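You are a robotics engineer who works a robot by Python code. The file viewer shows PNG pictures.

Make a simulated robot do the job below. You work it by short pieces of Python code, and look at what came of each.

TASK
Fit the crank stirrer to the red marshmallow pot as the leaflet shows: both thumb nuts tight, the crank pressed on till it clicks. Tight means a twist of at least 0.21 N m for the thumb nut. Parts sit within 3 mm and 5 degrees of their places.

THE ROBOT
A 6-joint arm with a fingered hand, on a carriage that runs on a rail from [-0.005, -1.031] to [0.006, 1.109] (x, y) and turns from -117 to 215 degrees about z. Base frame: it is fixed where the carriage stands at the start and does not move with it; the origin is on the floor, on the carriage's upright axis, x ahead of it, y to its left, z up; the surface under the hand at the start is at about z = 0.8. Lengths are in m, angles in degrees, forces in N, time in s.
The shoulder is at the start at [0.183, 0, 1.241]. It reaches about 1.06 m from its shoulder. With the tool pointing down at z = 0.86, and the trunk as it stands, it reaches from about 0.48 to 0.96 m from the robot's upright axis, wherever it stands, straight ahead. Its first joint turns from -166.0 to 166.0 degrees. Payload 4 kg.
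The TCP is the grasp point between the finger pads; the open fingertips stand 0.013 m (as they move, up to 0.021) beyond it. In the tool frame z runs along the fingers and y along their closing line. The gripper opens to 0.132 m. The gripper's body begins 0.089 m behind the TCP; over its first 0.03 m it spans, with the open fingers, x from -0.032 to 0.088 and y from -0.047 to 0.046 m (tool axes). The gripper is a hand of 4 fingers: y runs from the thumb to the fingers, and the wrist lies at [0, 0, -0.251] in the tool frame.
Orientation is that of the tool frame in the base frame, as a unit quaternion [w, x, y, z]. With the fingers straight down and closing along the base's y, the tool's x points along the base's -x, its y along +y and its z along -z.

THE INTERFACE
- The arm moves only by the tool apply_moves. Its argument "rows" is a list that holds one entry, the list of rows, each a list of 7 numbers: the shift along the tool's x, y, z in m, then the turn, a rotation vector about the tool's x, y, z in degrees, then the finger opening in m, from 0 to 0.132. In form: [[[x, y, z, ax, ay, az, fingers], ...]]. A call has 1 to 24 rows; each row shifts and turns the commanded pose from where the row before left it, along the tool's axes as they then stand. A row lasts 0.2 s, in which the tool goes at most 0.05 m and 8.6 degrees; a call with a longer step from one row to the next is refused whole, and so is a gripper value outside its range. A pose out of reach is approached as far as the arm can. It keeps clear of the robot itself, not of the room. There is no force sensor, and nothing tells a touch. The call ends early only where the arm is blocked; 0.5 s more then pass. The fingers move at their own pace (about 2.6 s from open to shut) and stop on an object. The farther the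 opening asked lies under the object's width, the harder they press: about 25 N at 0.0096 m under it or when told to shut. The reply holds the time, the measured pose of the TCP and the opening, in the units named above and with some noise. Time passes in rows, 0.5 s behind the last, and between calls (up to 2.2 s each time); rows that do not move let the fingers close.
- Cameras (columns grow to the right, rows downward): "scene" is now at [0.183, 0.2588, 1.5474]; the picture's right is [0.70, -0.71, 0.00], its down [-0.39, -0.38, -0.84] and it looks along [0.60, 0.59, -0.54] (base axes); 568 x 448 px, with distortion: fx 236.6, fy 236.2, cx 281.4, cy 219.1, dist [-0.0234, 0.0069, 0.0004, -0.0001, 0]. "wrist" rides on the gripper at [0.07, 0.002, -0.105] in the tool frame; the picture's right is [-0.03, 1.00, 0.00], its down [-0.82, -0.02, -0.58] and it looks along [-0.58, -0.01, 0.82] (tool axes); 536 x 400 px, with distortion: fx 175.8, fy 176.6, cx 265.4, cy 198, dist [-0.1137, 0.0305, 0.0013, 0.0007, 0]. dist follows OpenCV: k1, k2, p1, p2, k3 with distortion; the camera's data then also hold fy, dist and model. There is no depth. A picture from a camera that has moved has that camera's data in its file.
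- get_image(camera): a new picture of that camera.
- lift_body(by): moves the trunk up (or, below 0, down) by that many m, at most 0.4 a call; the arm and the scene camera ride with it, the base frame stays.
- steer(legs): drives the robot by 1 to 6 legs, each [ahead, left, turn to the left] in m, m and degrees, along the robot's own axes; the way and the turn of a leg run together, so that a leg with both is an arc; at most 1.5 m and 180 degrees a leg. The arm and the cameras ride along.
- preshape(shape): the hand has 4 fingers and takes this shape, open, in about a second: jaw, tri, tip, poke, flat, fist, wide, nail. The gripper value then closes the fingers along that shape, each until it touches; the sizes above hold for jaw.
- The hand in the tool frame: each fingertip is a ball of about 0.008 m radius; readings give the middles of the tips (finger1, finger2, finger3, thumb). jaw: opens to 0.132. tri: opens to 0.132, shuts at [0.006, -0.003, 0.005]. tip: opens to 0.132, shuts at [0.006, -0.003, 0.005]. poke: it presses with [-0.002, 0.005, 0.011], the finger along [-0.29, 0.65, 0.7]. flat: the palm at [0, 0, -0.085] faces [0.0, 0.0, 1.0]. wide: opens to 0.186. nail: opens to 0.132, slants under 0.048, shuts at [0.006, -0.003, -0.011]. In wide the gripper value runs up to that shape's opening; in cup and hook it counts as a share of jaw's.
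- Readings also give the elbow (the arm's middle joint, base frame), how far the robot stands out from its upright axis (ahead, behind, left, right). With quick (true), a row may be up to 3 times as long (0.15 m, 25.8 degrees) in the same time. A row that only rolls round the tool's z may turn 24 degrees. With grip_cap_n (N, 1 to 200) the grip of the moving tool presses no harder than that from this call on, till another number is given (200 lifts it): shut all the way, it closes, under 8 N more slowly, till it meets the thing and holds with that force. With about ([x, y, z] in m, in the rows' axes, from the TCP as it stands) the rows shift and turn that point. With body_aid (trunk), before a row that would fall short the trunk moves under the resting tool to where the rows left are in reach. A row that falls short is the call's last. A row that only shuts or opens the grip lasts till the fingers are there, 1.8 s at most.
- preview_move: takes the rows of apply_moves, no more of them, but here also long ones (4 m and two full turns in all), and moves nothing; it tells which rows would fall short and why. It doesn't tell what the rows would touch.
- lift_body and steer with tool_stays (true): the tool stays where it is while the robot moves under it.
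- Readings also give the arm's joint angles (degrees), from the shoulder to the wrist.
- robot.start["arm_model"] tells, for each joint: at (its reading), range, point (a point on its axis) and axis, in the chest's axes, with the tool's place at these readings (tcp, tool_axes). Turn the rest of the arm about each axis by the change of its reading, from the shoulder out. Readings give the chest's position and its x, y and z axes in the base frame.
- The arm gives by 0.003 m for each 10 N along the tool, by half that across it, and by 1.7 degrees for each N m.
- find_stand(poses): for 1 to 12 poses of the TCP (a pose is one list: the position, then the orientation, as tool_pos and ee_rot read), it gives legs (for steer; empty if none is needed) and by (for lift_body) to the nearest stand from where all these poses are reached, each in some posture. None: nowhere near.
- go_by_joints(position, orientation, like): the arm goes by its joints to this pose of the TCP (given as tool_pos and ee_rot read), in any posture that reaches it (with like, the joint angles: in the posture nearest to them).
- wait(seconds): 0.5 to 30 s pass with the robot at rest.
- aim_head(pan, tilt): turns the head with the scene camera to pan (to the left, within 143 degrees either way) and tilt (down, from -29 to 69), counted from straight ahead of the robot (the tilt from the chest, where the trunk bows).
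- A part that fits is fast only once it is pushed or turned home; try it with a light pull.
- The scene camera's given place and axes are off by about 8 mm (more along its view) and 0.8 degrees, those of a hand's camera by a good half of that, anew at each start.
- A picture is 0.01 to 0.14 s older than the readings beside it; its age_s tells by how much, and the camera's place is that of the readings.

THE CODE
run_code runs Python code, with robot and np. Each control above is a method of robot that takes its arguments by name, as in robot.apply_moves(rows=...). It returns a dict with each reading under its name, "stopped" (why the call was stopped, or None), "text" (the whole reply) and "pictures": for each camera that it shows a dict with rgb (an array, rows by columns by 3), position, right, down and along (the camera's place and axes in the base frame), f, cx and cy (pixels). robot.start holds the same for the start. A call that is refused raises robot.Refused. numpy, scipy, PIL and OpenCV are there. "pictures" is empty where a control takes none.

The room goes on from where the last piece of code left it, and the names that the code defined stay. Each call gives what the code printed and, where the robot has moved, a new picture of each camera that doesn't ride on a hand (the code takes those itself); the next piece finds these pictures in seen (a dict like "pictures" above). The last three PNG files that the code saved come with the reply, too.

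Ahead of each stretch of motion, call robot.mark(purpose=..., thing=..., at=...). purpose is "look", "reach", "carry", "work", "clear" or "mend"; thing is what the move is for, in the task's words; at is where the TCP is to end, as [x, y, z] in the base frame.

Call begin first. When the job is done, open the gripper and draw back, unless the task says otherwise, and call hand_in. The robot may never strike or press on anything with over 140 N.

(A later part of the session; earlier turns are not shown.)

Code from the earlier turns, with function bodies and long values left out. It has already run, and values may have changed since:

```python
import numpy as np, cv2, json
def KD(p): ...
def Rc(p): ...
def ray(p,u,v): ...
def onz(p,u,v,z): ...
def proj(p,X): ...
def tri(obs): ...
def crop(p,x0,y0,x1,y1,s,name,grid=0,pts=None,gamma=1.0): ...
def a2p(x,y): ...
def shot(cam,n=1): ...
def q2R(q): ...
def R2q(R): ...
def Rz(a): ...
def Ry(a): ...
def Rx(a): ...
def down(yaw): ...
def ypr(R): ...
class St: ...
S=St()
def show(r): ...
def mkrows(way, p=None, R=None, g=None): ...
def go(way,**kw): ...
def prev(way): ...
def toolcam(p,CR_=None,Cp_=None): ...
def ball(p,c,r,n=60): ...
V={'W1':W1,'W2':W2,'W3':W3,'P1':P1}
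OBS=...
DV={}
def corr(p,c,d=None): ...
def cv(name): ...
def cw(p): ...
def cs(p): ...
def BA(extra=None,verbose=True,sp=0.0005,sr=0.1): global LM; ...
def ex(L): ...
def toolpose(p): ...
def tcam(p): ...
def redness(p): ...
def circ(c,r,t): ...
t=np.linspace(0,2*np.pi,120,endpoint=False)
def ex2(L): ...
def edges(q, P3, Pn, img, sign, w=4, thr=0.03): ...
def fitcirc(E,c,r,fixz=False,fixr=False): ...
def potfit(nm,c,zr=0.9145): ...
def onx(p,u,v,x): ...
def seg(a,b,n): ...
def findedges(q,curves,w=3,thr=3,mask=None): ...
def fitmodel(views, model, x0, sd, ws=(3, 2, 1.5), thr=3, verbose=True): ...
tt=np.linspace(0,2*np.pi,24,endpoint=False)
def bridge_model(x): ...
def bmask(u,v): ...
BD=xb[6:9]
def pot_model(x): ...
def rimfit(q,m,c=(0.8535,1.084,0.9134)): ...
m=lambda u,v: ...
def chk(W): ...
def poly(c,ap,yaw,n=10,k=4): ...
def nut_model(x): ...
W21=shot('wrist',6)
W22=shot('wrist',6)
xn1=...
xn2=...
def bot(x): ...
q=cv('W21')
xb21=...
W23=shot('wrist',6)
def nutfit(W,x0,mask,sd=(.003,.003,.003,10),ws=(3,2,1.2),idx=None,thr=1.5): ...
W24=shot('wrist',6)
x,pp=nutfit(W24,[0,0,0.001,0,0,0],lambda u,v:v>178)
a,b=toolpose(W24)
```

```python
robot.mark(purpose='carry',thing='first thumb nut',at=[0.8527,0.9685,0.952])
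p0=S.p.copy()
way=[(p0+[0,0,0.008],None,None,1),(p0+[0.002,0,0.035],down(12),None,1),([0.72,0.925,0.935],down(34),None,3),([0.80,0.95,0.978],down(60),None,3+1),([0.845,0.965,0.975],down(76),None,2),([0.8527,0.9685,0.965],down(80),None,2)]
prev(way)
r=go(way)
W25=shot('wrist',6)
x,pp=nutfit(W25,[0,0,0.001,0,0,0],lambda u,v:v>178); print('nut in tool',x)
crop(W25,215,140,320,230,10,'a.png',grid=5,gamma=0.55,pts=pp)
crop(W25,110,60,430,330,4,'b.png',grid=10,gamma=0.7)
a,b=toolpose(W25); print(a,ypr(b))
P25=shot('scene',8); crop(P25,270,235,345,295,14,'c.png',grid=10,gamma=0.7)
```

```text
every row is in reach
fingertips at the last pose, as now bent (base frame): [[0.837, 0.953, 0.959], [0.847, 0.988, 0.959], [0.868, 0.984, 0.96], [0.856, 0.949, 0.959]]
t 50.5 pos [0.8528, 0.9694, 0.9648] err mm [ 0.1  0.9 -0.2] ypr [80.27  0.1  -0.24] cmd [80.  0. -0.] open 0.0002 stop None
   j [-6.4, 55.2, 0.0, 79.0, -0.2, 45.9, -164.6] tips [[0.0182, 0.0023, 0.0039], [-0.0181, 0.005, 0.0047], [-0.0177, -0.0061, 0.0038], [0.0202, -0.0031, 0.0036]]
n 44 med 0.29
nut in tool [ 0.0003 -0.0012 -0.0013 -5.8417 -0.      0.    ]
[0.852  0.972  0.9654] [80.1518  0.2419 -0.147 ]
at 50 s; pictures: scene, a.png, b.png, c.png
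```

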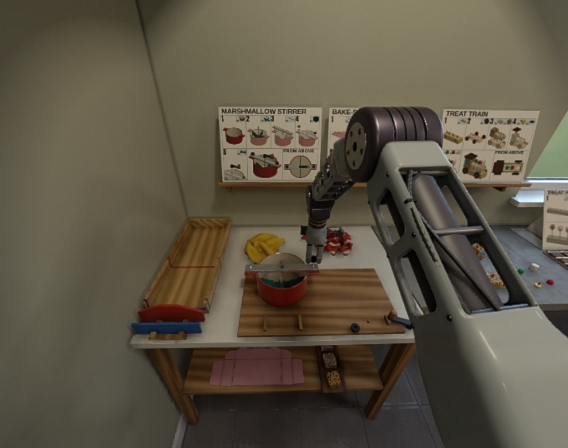

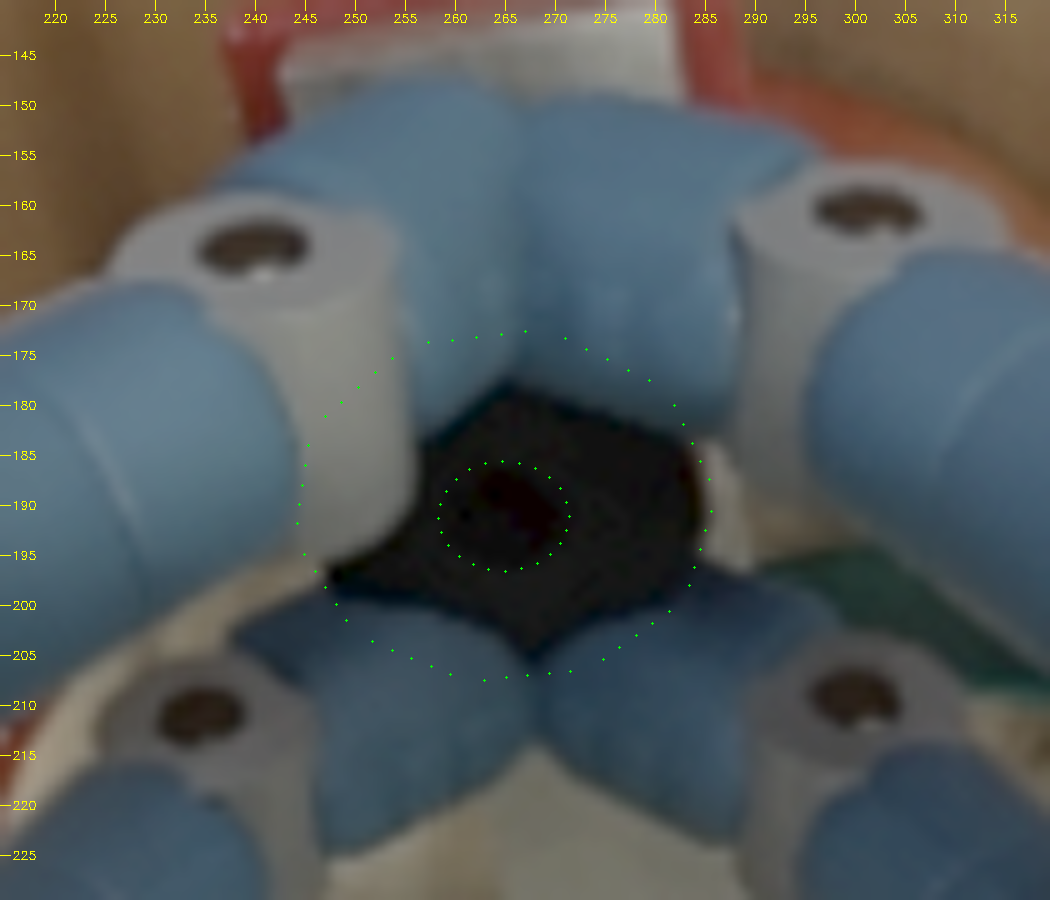

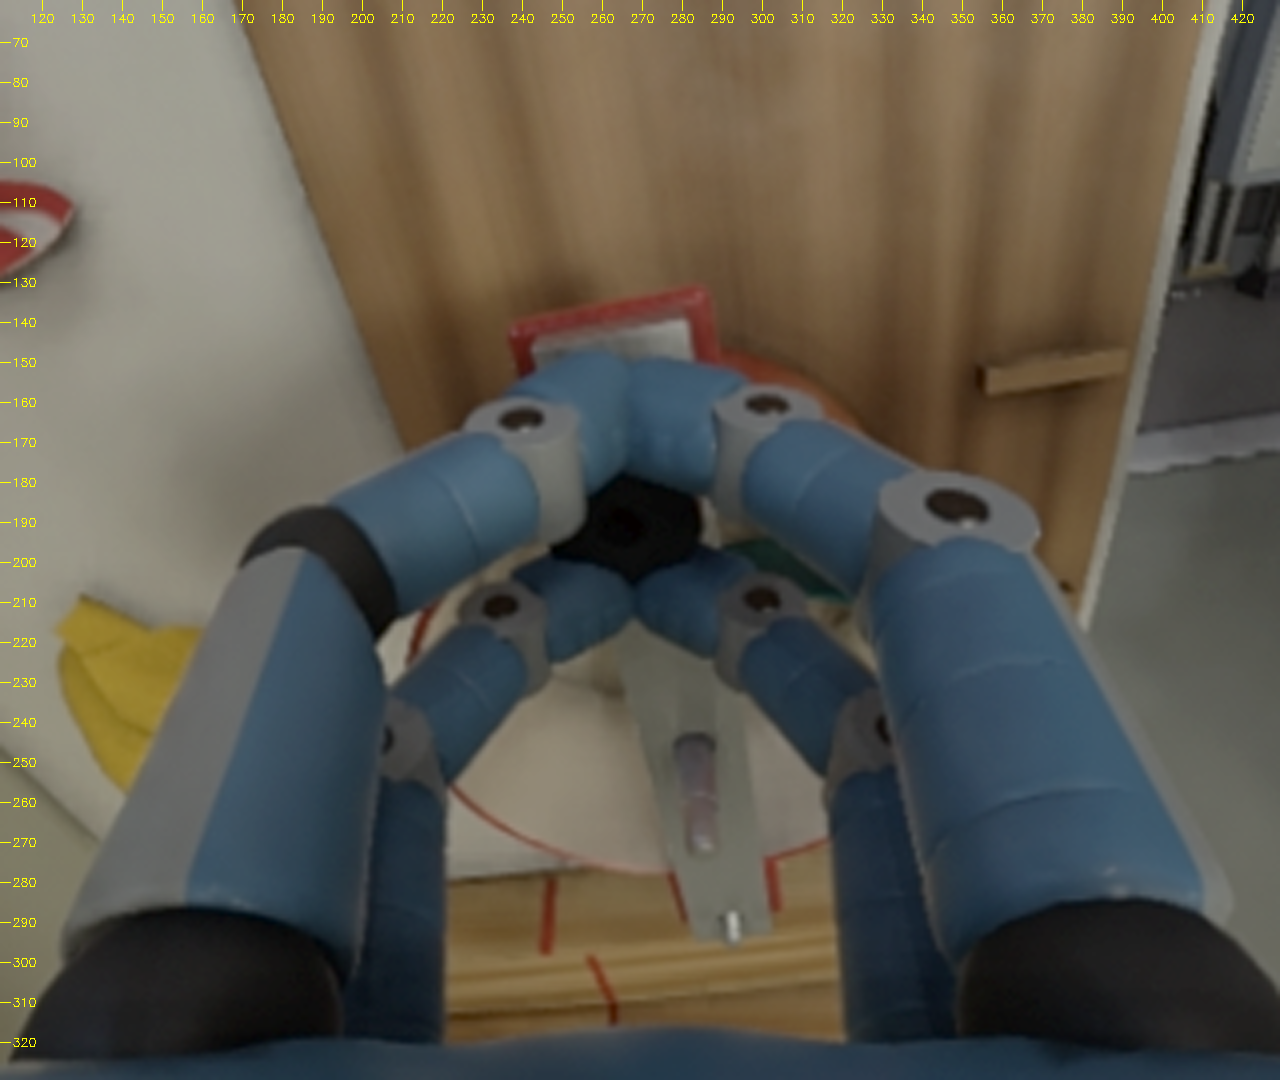

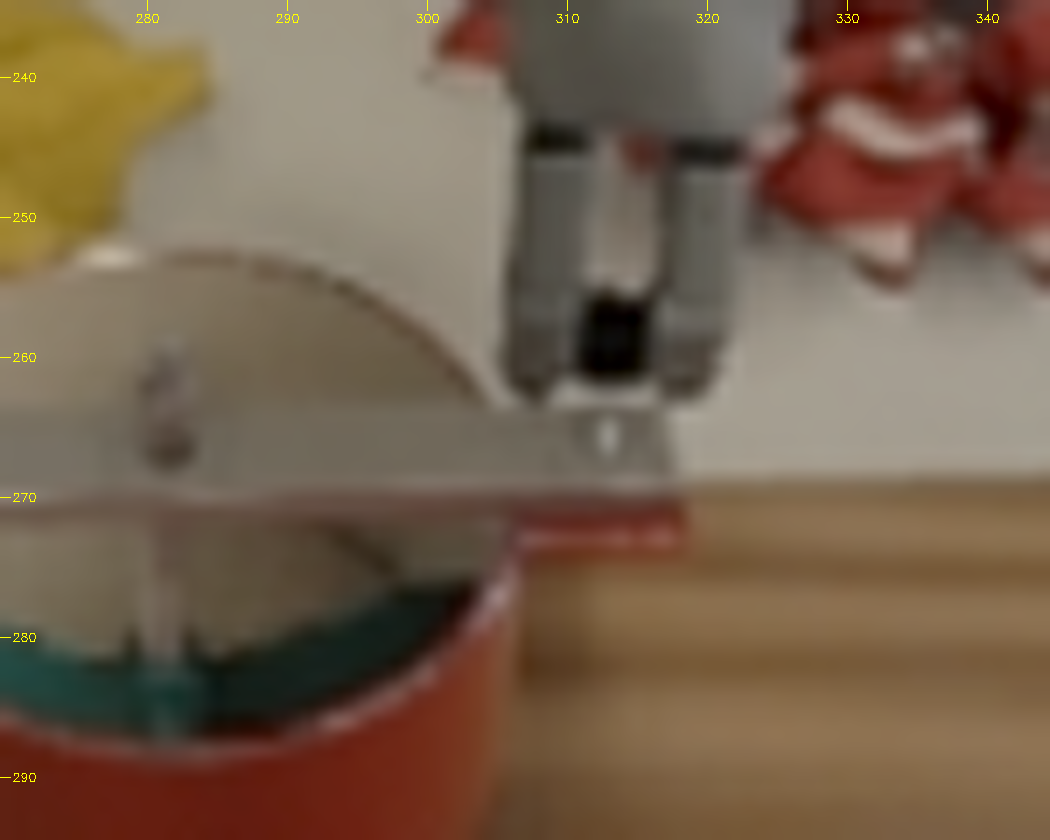

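```python
def shotf(cam,n):
    ps=[robot.get_image(camera=cam)['pictures'][cam] for i in range(n)]
    p=dict(ps[-1]); p['f32']=np.mean([q['rgb'].astype(float) for q in ps],0); p['rgb']=p['f32'].round().astype(np.uint8); return p
def enh(p,box,sc,name,lo=0,hi=45,pts=None,grid=5):
    im=p.get('f32',p['rgb']).astype(float); im=np.clip((im-lo)/(hi-lo),0,1)*255
    crop(im.astype(np.uint8),*box,sc,name,grid=grid,pts=pts)
W25=shotf('wrist',16)
T=tcam(W25)
enh(W25,(235,165,300,220),18,'a.png',0,35,pts=proj(T,circ([-0.0007,0.0005,0.0022],0.0046,tt)))
def asm_model(x):
    R=Rz(x[3]); c=x[:3]; hw=0.0168; hl=0.1355; zb=0.0103; ew=0.0231; ee=0.1349
    C=[circ([0,0,0],0.0902,t)]
    C+=[seg([-hw,-hl+.002,zb],[-hw,hl-.002,zb],70),seg([hw,-hl+.002,zb],[hw,hl-.002,zb],70),seg([-hw+.002,-hl,zb],[hw-.002,-hl,zb],14),seg([-hw+.002,hl,zb],[hw-.002,hl,zb],14)]
    for sg in (1,-1):
        C+=[seg([-ew,sg*.096,0],[-ew,sg*(ee-.003),0],14),seg([ew,sg*.096,0],[ew,sg*(ee-.003),0],14)]
    return [k@R.T+c for k in C]
q=cw(W25)
x0=[0.8527,1.0839,0.9137,0.1]
crop(q,190,115,350,320,6,'b.png',grid=10,gamma=0.7,pts=proj(q,np.vstack(asm_model(np.array(x0)))))
```

```text
at 50 s; pictures: a.png, b.png
```

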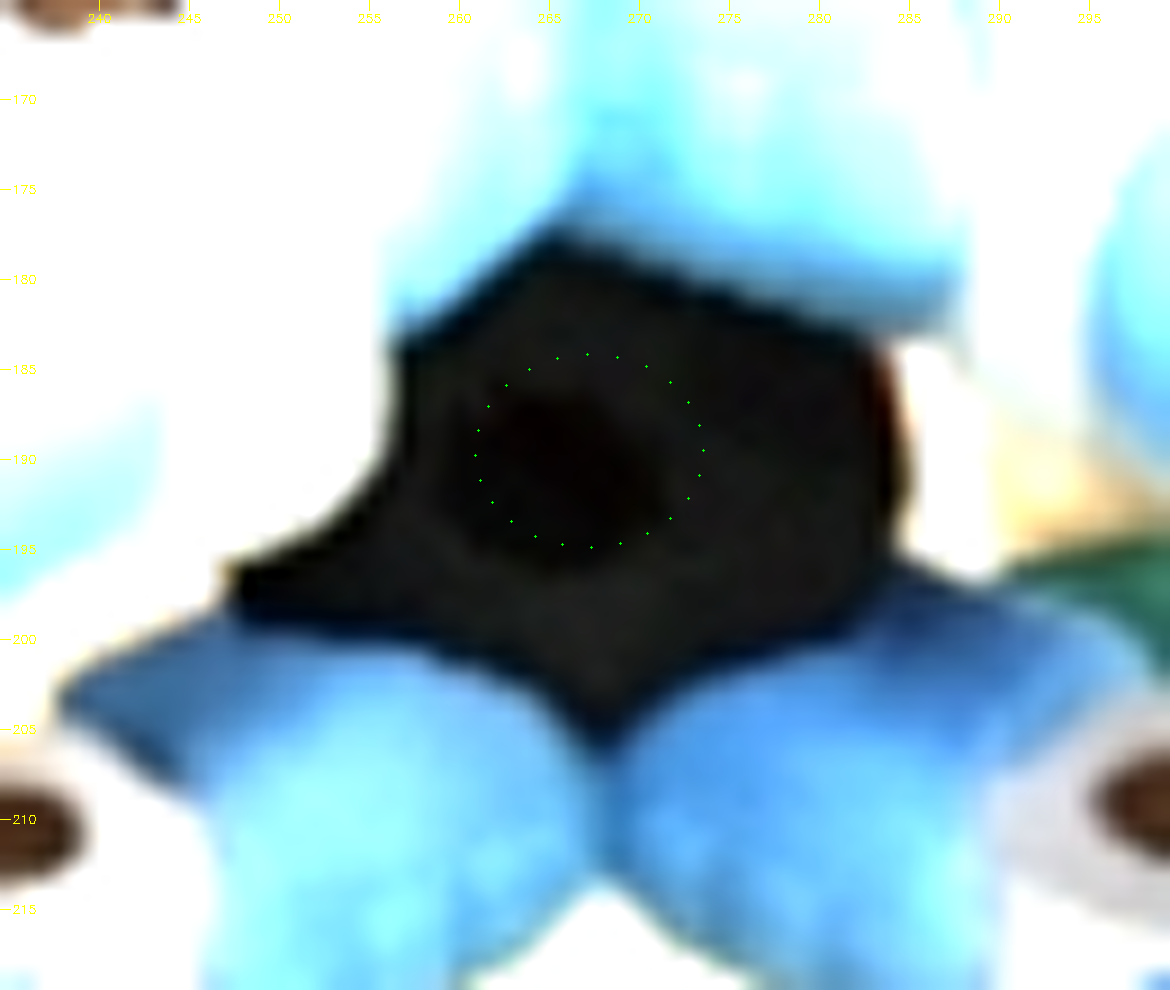

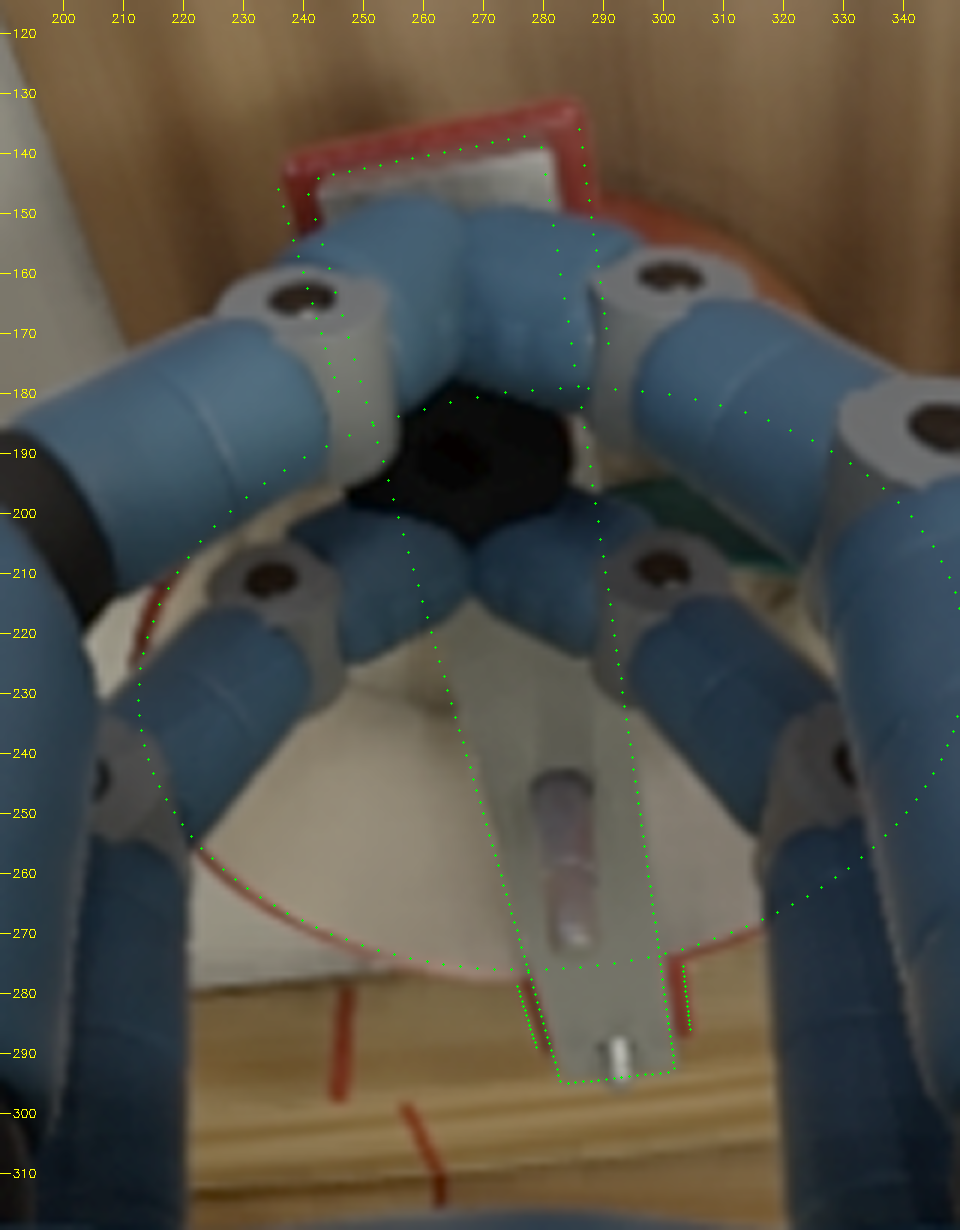

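```python
def asm2(x):
    R=Rz(x[3]); c=x[:3]; hl,zb,ee,sdist,zs,rin=x[4:10]; hw=0.0168; ew=0.0231
    C=[circ([0,0,0],rin,t)]
    C+=[seg([-hw,-hl+.002,zb],[-hw,hl-.002,zb],70),seg([hw,-hl+.002,zb],[hw,hl-.002,zb],70),seg([-hw+.002,-hl,zb],[hw-.002,-hl,zb],14),seg([-hw+.002,hl,zb],[hw-.002,hl,zb],14)]
    for sg in (1,-1):
        C+=[seg([-ew,sg*.096,0],[-ew,sg*(ee-.003),0],14),seg([ew,sg*.096,0],[ew,sg*(ee-.003),0],14)]
    return [k@R.T+c for k in C]
q=cv('W21')
def m21(u,v): return not((145<v<222 and (u<240 or u>298)) )
xa=fitmodel([(q,m21,None)],asm2,[0.8527,1.0839,0.9137,0.1,0.134,0.0103,0.1349,0.115,0.023,0.0902],[.003,.003,.003,1,.002,.001,1e-6,1e-6,1e-6,1e-6],ws=(2.5,1.5,1)); print(xa)
crop(q,235,0,300,60,16,'a.png',grid=5,gamma=0.8,pts=proj(q,np.vstack(asm2(xa)+[circ(xa[:3]+[0,0.1145,0.023],0.003,tt),circ(xa[:3]+[0,0.1145,0.0103],0.0046,tt)])))
crop(q,245,220,295,260,20,'b.png',grid=5,gamma=0.8,pts=proj(q,np.vstack(asm2(xa)+[circ(xa[:3]+[0,-0.1145,0.023],0.003,tt[::2]),circ(xa[:3]+[0,-0.1145,0.0103],0.0046,tt[::2])])))
q=cw(W25)
def m25(u,v): return (v<149 and 235<u<290) or (v>226 and 223<u<316 and not(v<250 and u>295) and not (v<245 and u<250))
x25=fitmodel([(q,m25,None)],asm2,xa,[.003,.003,.002,.3]+[1e-6]*6,ws=(3,1.5,1)); print(x25)
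crop(q,190,115,350,320,6,'c.png',grid=10,gamma=0.7,pts=proj(q,np.vstack(asm2(x25))))
a,b=toolpose(W25); nutT=np.array([0.0002,-0.0012,-0.001])
print('nut',a+b@nutT,'stud',x25[:3]+Rz(x25[3])@[0,-0.1145,0.023])
```

```text
n 260 med 0.14
[0.8525 1.0833 0.9134 0.0398 0.1332 0.0118 0.1349 0.115  0.023  0.0902]
n 162 med 0.218
[0.8516 1.0829 0.9145 0.0185 0.1332 0.0118 0.1349 0.115  0.023  0.0902]
nut [0.8531 0.9716 0.9664] stud [0.8516 0.9684 0.9375]
at 50 s; pictures: a.png, b.png, c.png
```

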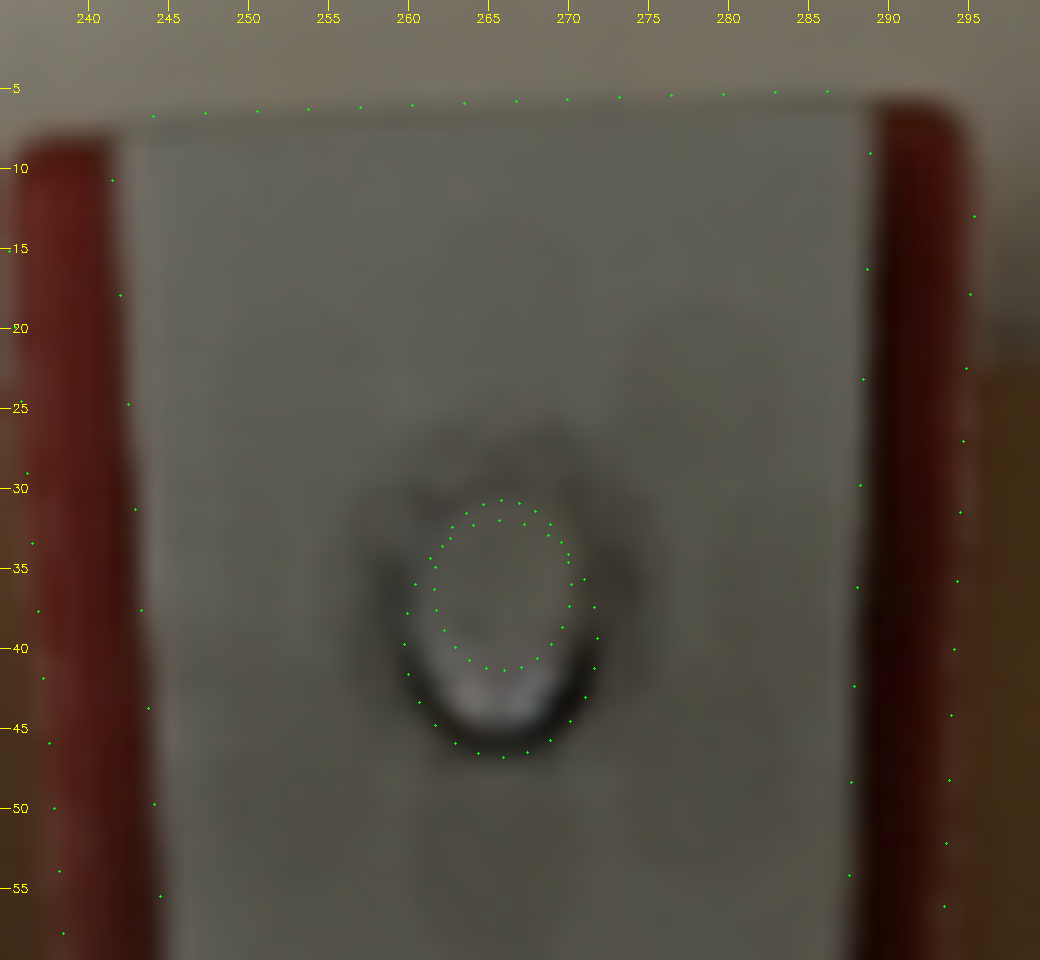

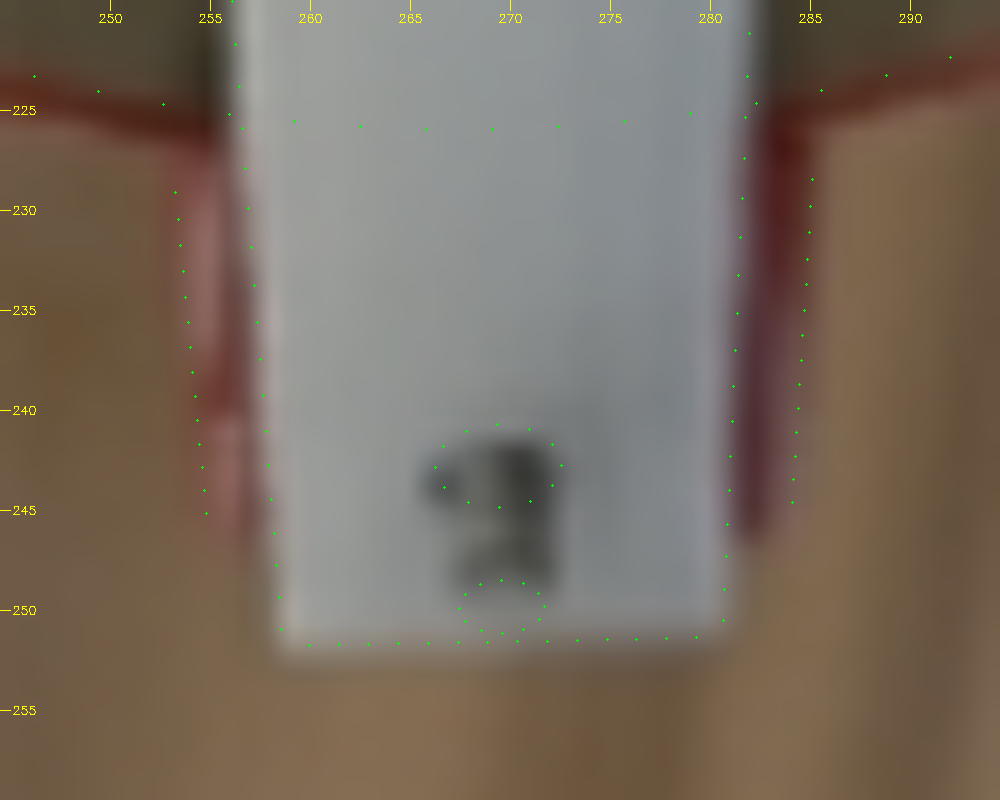

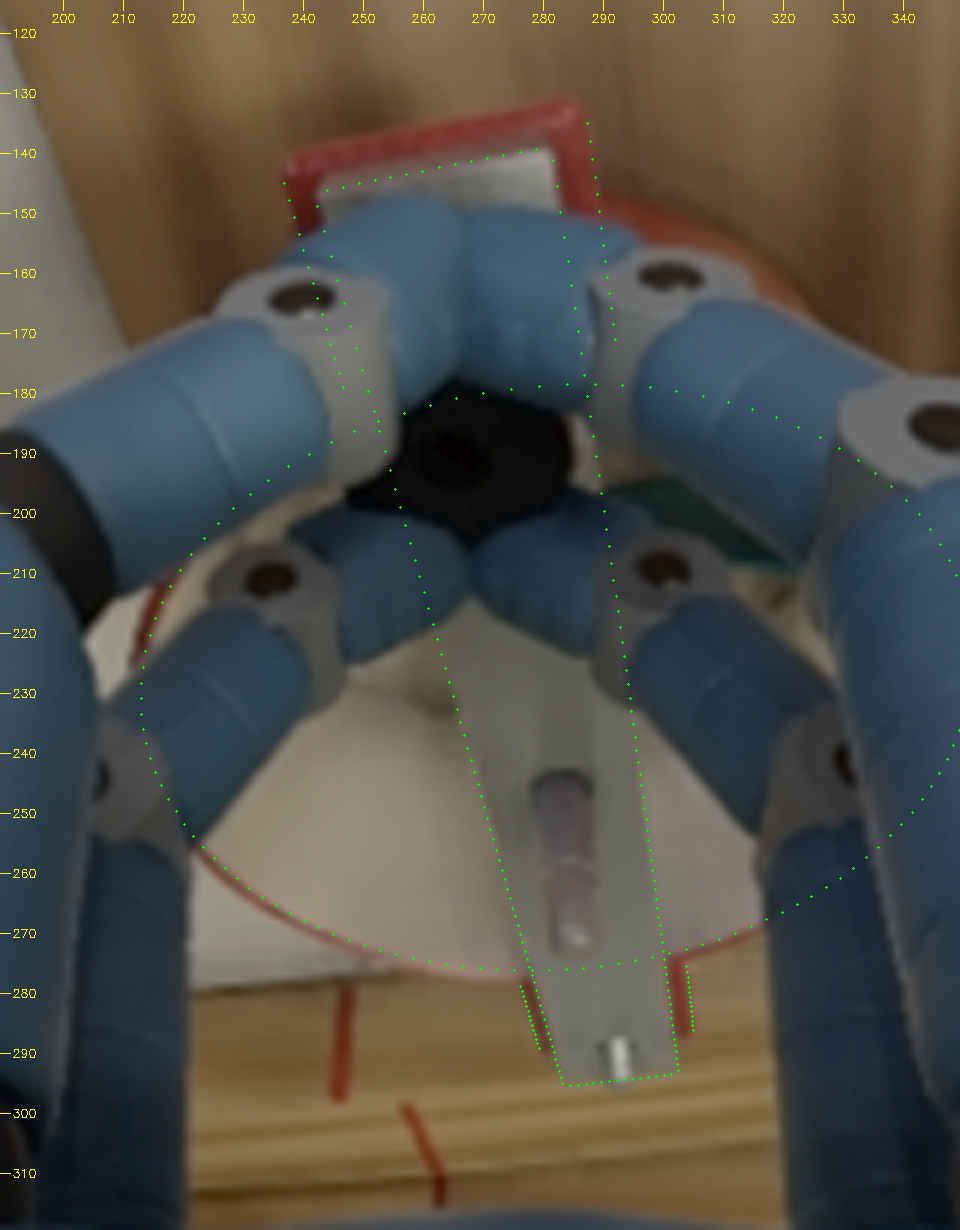

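```python
r=go([(S.p+[-0.0008,-0.0026,-0.004],None,None,1),(S.p+[-0.0008,-0.0026,-0.008],None,None,1)])
def studchk(W,mask,sg=-1,nutT=None):
    q=cw(W); a,b=toolpose(W)
    x=fitmodel([(q,mask,None)],asm2,xa,[.003,.003,.002,.3]+[1e-6]*6,ws=(4,2,1)); print(x[:4])
    st=x[:3]+Rz(x[3])@[0.0003,sg*0.1145,0.023]
    print('tool',a,ypr(b),'stud',st,'stud in tool',b.T@(st-a))
    if nutT is not None: print('stud-nut world mm',((st-a-b@nutT)*1e3).round(2))
    crop(q,190,115,350,320,6,'c.png',grid=10,gamma=0.7,pts=proj(q,np.vstack(asm2(x))))
    return x,st
W26=shotf('wrist',12)
x26,st=studchk(W26,m25,-1,nutT)
enh(W26,(235,165,300,220),14,'a.png',0,35,pts=proj(T,circ(nutT,0.0046,tt)))
P26=shot('scene',8); crop(P26,290,245,335,280,20,'b.png',grid=5,gamma=0.7)
```

```text
t 51.1 pos [0.8528, 0.9684, 0.9573] err mm [0.9 2.5 0.3] ypr [80.02  0.09 -0.07] cmd [80.  0. -0.] open 0.0002 stop None
   j [-6.1, 55.9, 0.0, 79.2, -0.2, 45.0, -164.8] tips [[0.0182, 0.0023, 0.0039], [-0.0181, 0.005, 0.0047], [-0.0177, -0.0061, 0.0038], [0.0202, -0.0031, 0.0036]]
n 147 med 0.197
[0.8517 1.0829 0.9143 0.1049]
tool [0.8515 0.9679 0.9569] [80.1408  0.0391 -0.0941] stud [0.8522 0.9684 0.9373] stud in tool [-0.0007 -0.0006  0.0196]
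stud-nut world mm [ -0.45   0.94 -20.59]
at 51 s; pictures: scene, c.png, a.png, b.png
```

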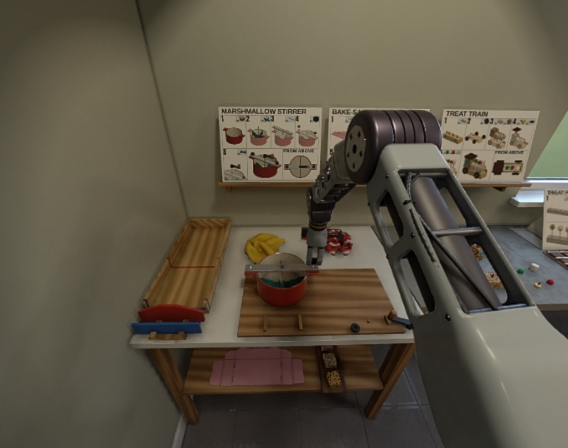

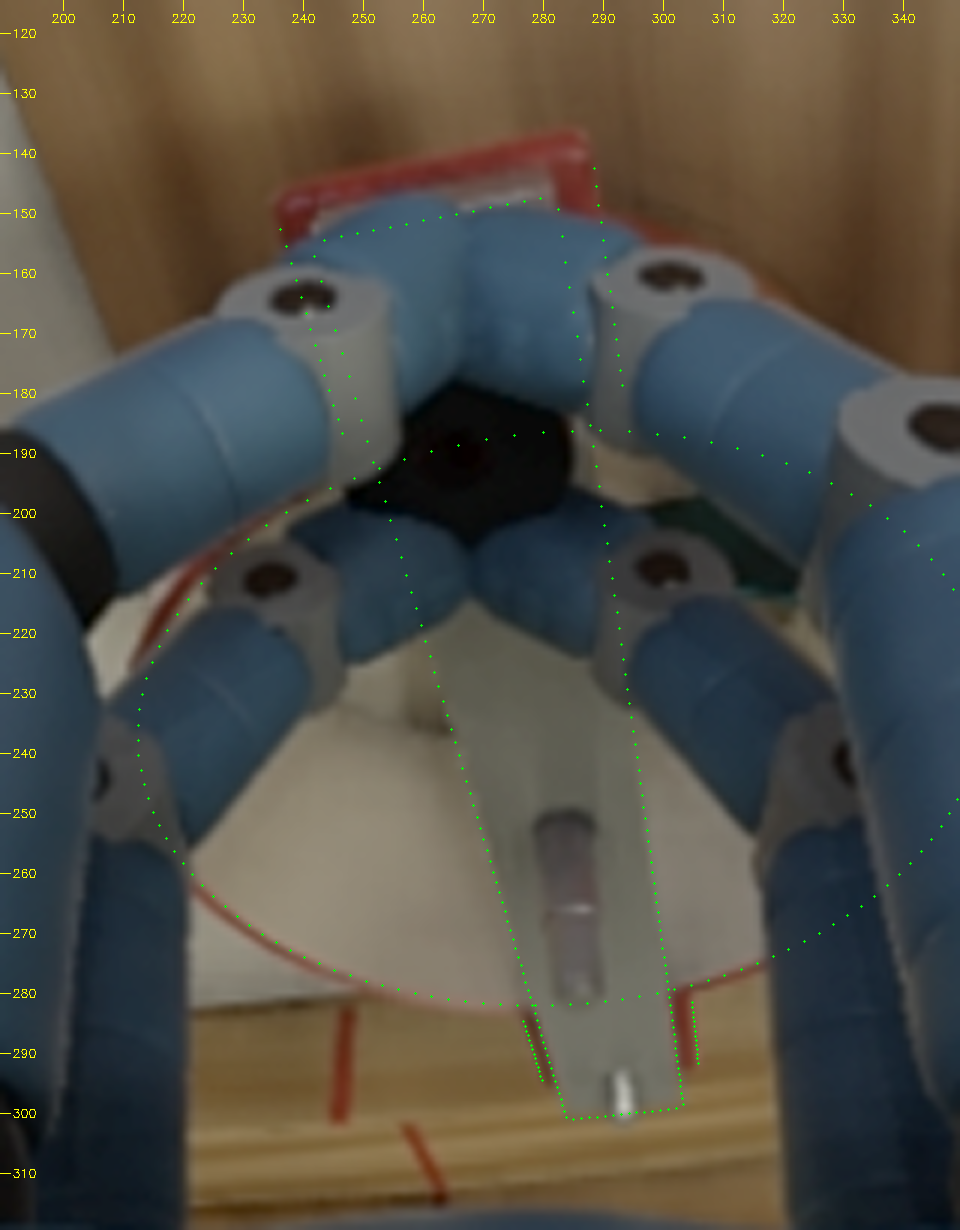

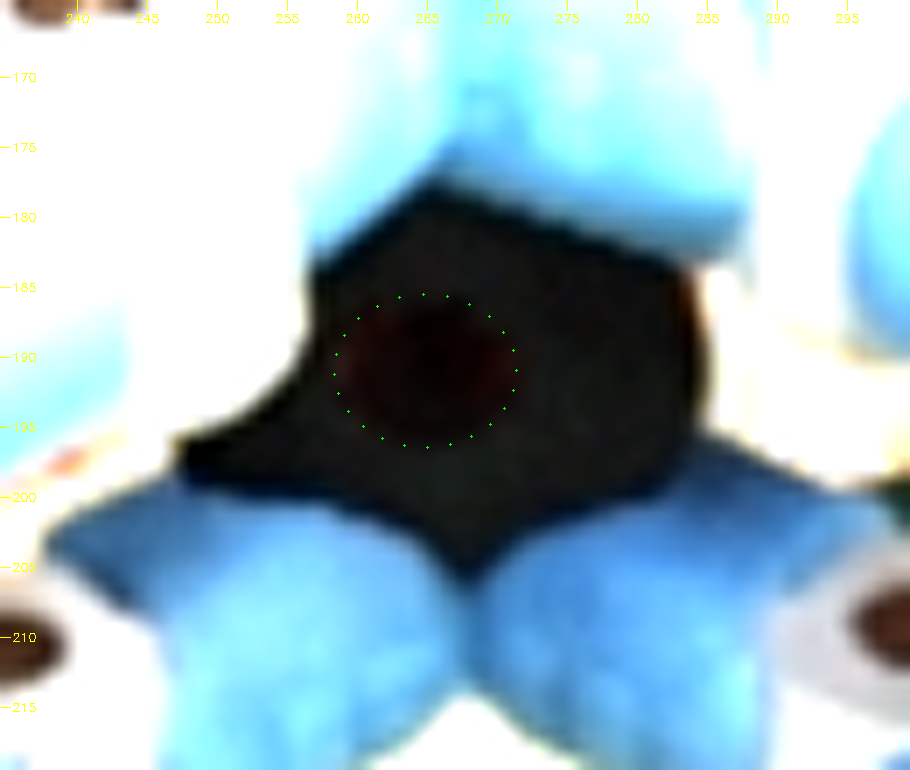

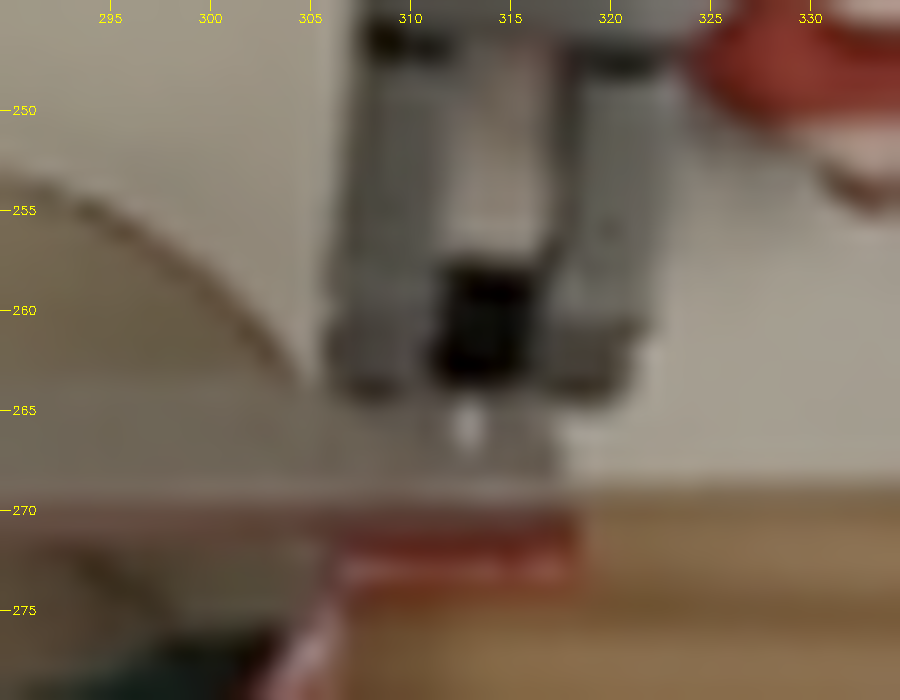

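```python
r=go([(S.p+[0,0.0005,-0.007],None,None,3)])
W27=shotf('wrist',12)
x27,st=studchk(W27,m25,-1,nutT)
enh(W27,(235,165,300,220),14,'a.png',0,35,pts=proj(T,circ(nutT,0.0046,tt)))
P27=shot('scene',8); crop(P27,290,245,335,280,20,'b.png',grid=5,gamma=0.7)
```

```text
t 52.0 pos [0.8532, 0.9674, 0.95] err mm [1.3 1.  0. ] ypr [80.02  0.09 -0.07] cmd [80.  0. -0.] open 0.0002 stop None
   j [-6.1, 56.4, 0.0, 79.1, -0.2, 44.6, -164.7] tips [[0.0182, 0.0023, 0.0039], [-0.0177, 0.0044, 0.0041], [-0.0177, -0.0061, 0.0038], [0.0202, -0.0031, 0.0036]]
n 164 med 0.219
[0.8526 1.088  0.9121 0.1254]
tool [0.8525 0.9672 0.9513] [80.1335  0.1379 -0.0454] stud [0.8532 0.9735 0.9351] stud in tool [-0.0064  0.0004  0.0162]
stud-nut world mm [ -0.45   6.72 -17.24]
at 52 s; pictures: scene, c.png, a.png, b.png
```

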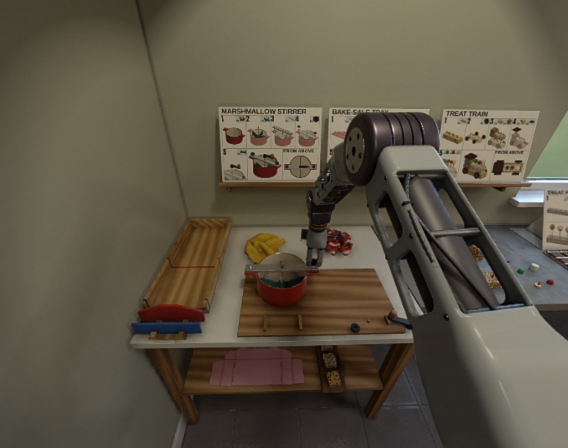

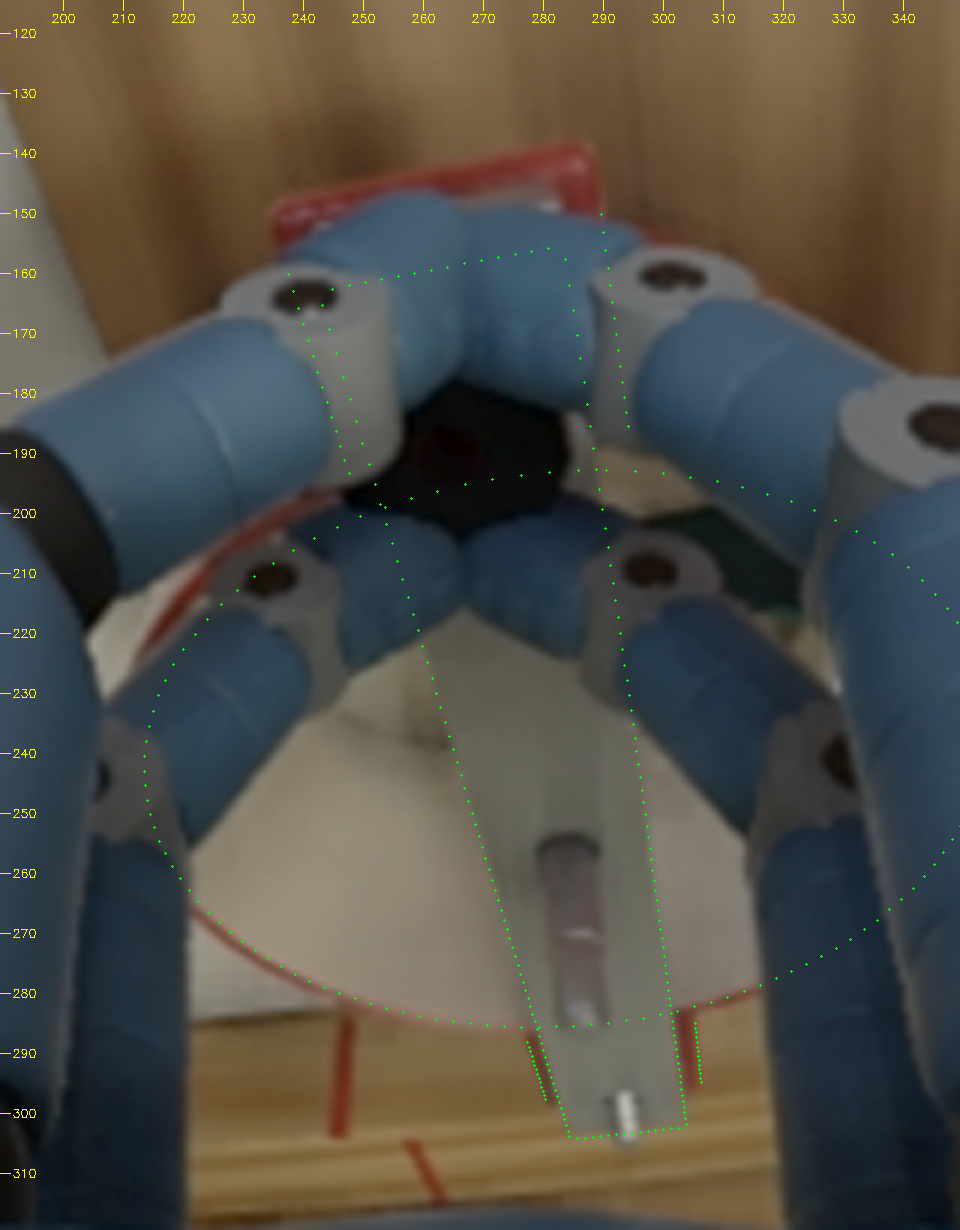

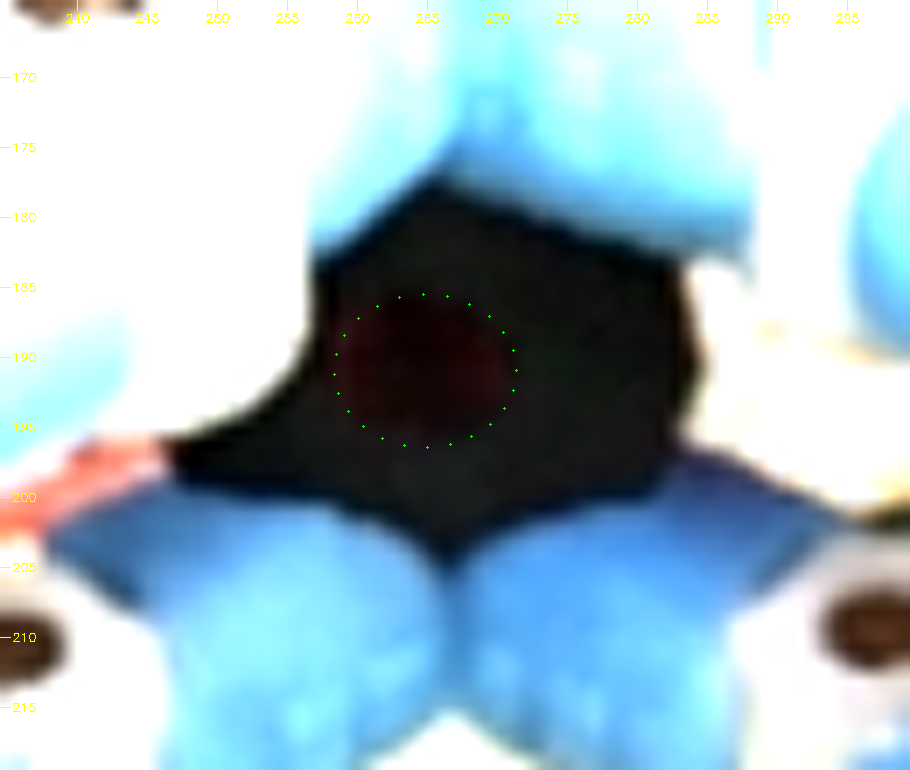

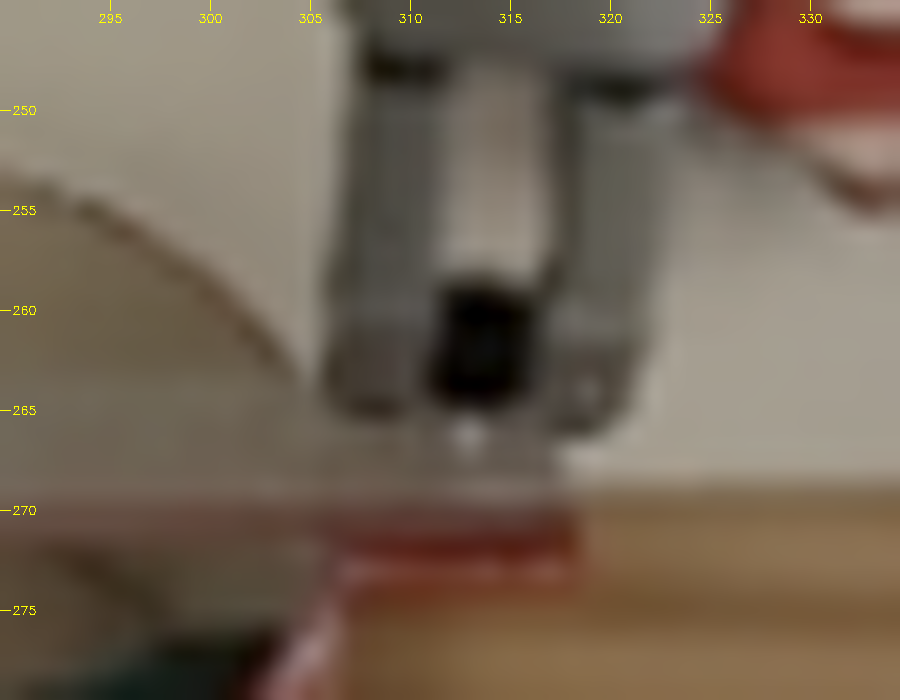

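```python
def asm3(x):
    C=asm2(x); R=Rz(x[3]); c=x[:3]; ew=0.0231
    for sg in (-1,1): C.append(seg([-ew+.004,sg*x[6],-x[10]],[ew-.004,sg*x[6],-x[10]],20)@R.T+c)
    return C
def m26(u,v): return (v<146 and 230<u<295) or (v>226 and 223<u<314 and not(v<250 and u>295) and not (v<245 and u<250))
q=cw(W25)
x=fitmodel([(q,lambda u,v:v<146,[9])],asm3,np.r_[x25,0.008],[1e-7]*10+[.004],ws=(3,1.5,1)); print(x); xa3=np.r_[xa,x[10]]
def studchk(W,mask,sg=-1,nutT=None,idx=None,x0=None,box=(190,115,350,320)):
    q=cw(W); a,b=toolpose(W)
    idx=[0,1,2,4,5,6,7,8,9] if idx is None else idx
    x=fitmodel([(q,mask,idx)],asm3,xa3 if x0 is None else x0,[.002,.002,.0015,.3]+[1e-6]*7,ws=(3,2,1)); print(x[:4])
    st=x[:3]+Rz(x[3])@[0.0003,sg*0.1145,0.023]
    print('tool',a,ypr(b),'stud',st,'stud in tool',b.T@(st-a))
    if nutT is not None: print('stud-nut world mm',((st-a-b@nutT)*1e3).round(2))
    crop(q,*box,6,'c.png',grid=10,gamma=0.7,pts=proj(q,np.vstack(asm3(x))))
    return x,st
for W in (W25,W26,W27): studchk(W,m26,-1,nutT)
```

```text
n 22 med 0.003
[0.8516 1.0829 0.9145 0.0185 0.1332 0.0118 0.1349 0.115  0.023  0.0902 0.0034]
n 160 med 0.206
[0.8516 1.083  0.9145 0.024 ]
tool [0.852  0.972  0.9654] [80.1518  0.2419 -0.147 ] stud [0.8519 0.9685 0.9375] stud in tool [ 0.0034 -0.0007  0.0279]
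stud-nut world mm [ -1.16  -3.13 -28.89]
n 162 med 0.268
[0.8515 1.0852 0.9149 0.0187]
tool [0.8515 0.9679 0.9569] [80.1408  0.0391 -0.0941] stud [0.8518 0.9707 0.9379] stud in tool [-0.0029  0.0002  0.019 ]
stud-nut world mm [ -0.84   3.22 -19.96]
n 163 med 0.198
[0.8525 1.0856 0.9129 0.1104]
tool [0.8525 0.9672 0.9513] [80.1335  0.1379 -0.0454] stud [0.853  0.9711 0.9359] stud in tool [-0.0039  0.0001  0.0154]
stud-nut world mm [ -0.6    4.3  -16.41]
at 52 s; pictures: c.png
```

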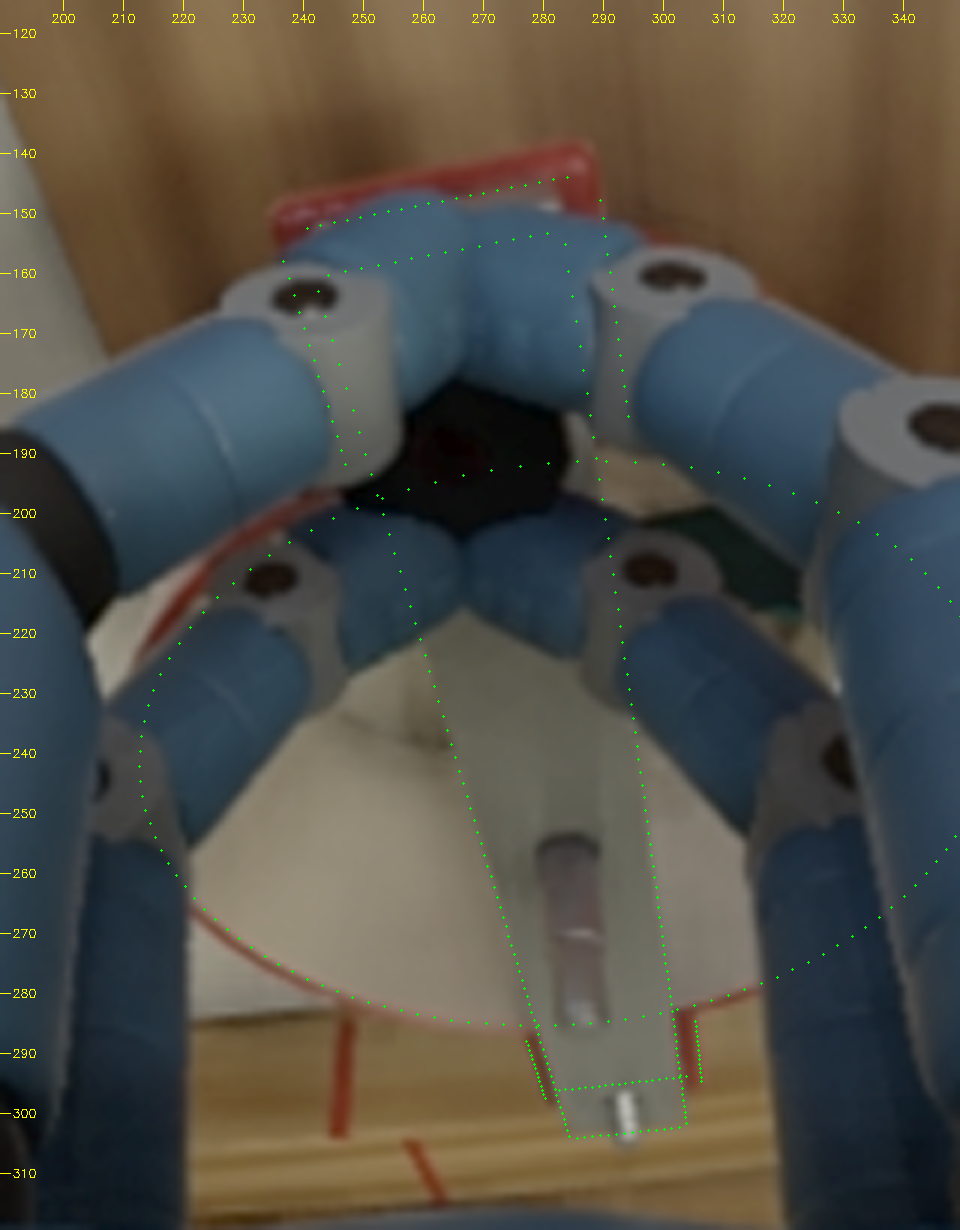

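```python
q=cw(W25)
x=fitmodel([(q,lambda u,v:v<146,[9])],asm3,np.r_[x25,0.013],[1e-7]*10+[.004],ws=(2,1.5,1)); print(x); xa3=np.r_[xa,x[10]]
for W in (W25,W26,W27): studchk(W,m26,-1,nutT,x0=np.r_[x25,x[10]])
```

```text
n 22 med 0.031
[0.8516 1.0829 0.9145 0.0185 0.1332 0.0118 0.1349 0.115  0.023  0.0902 0.0071]
n 159 med 0.213
[0.8516 1.0841 0.9141 0.006 ]
tool [0.852  0.972  0.9654] [80.1518  0.2419 -0.147 ] stud [0.8519 0.9696 0.9371] stud in tool [ 0.0023 -0.0005  0.0283]
stud-nut world mm [ -1.18  -2.02 -29.31]
n 155 med 0.178
[0.8517 1.0825 0.9144 0.1249]
tool [0.8515 0.9679 0.9569] [80.1408  0.0391 -0.0941] stud [0.8523 0.968  0.9374] stud in tool [-0.0003 -0.0007  0.0194]
stud-nut world mm [ -0.41   0.54 -20.43]
n 167 med 0.218
[0.8523 1.0819 0.9144 0.108 ]
tool [0.8525 0.9672 0.9513] [80.1335  0.1379 -0.0454] stud [0.8528 0.9674 0.9374] stud in tool [-0.0003 -0.0003  0.0139]
stud-nut world mm [ -0.8    0.63 -14.89]
at 52 s; pictures: c.png
```

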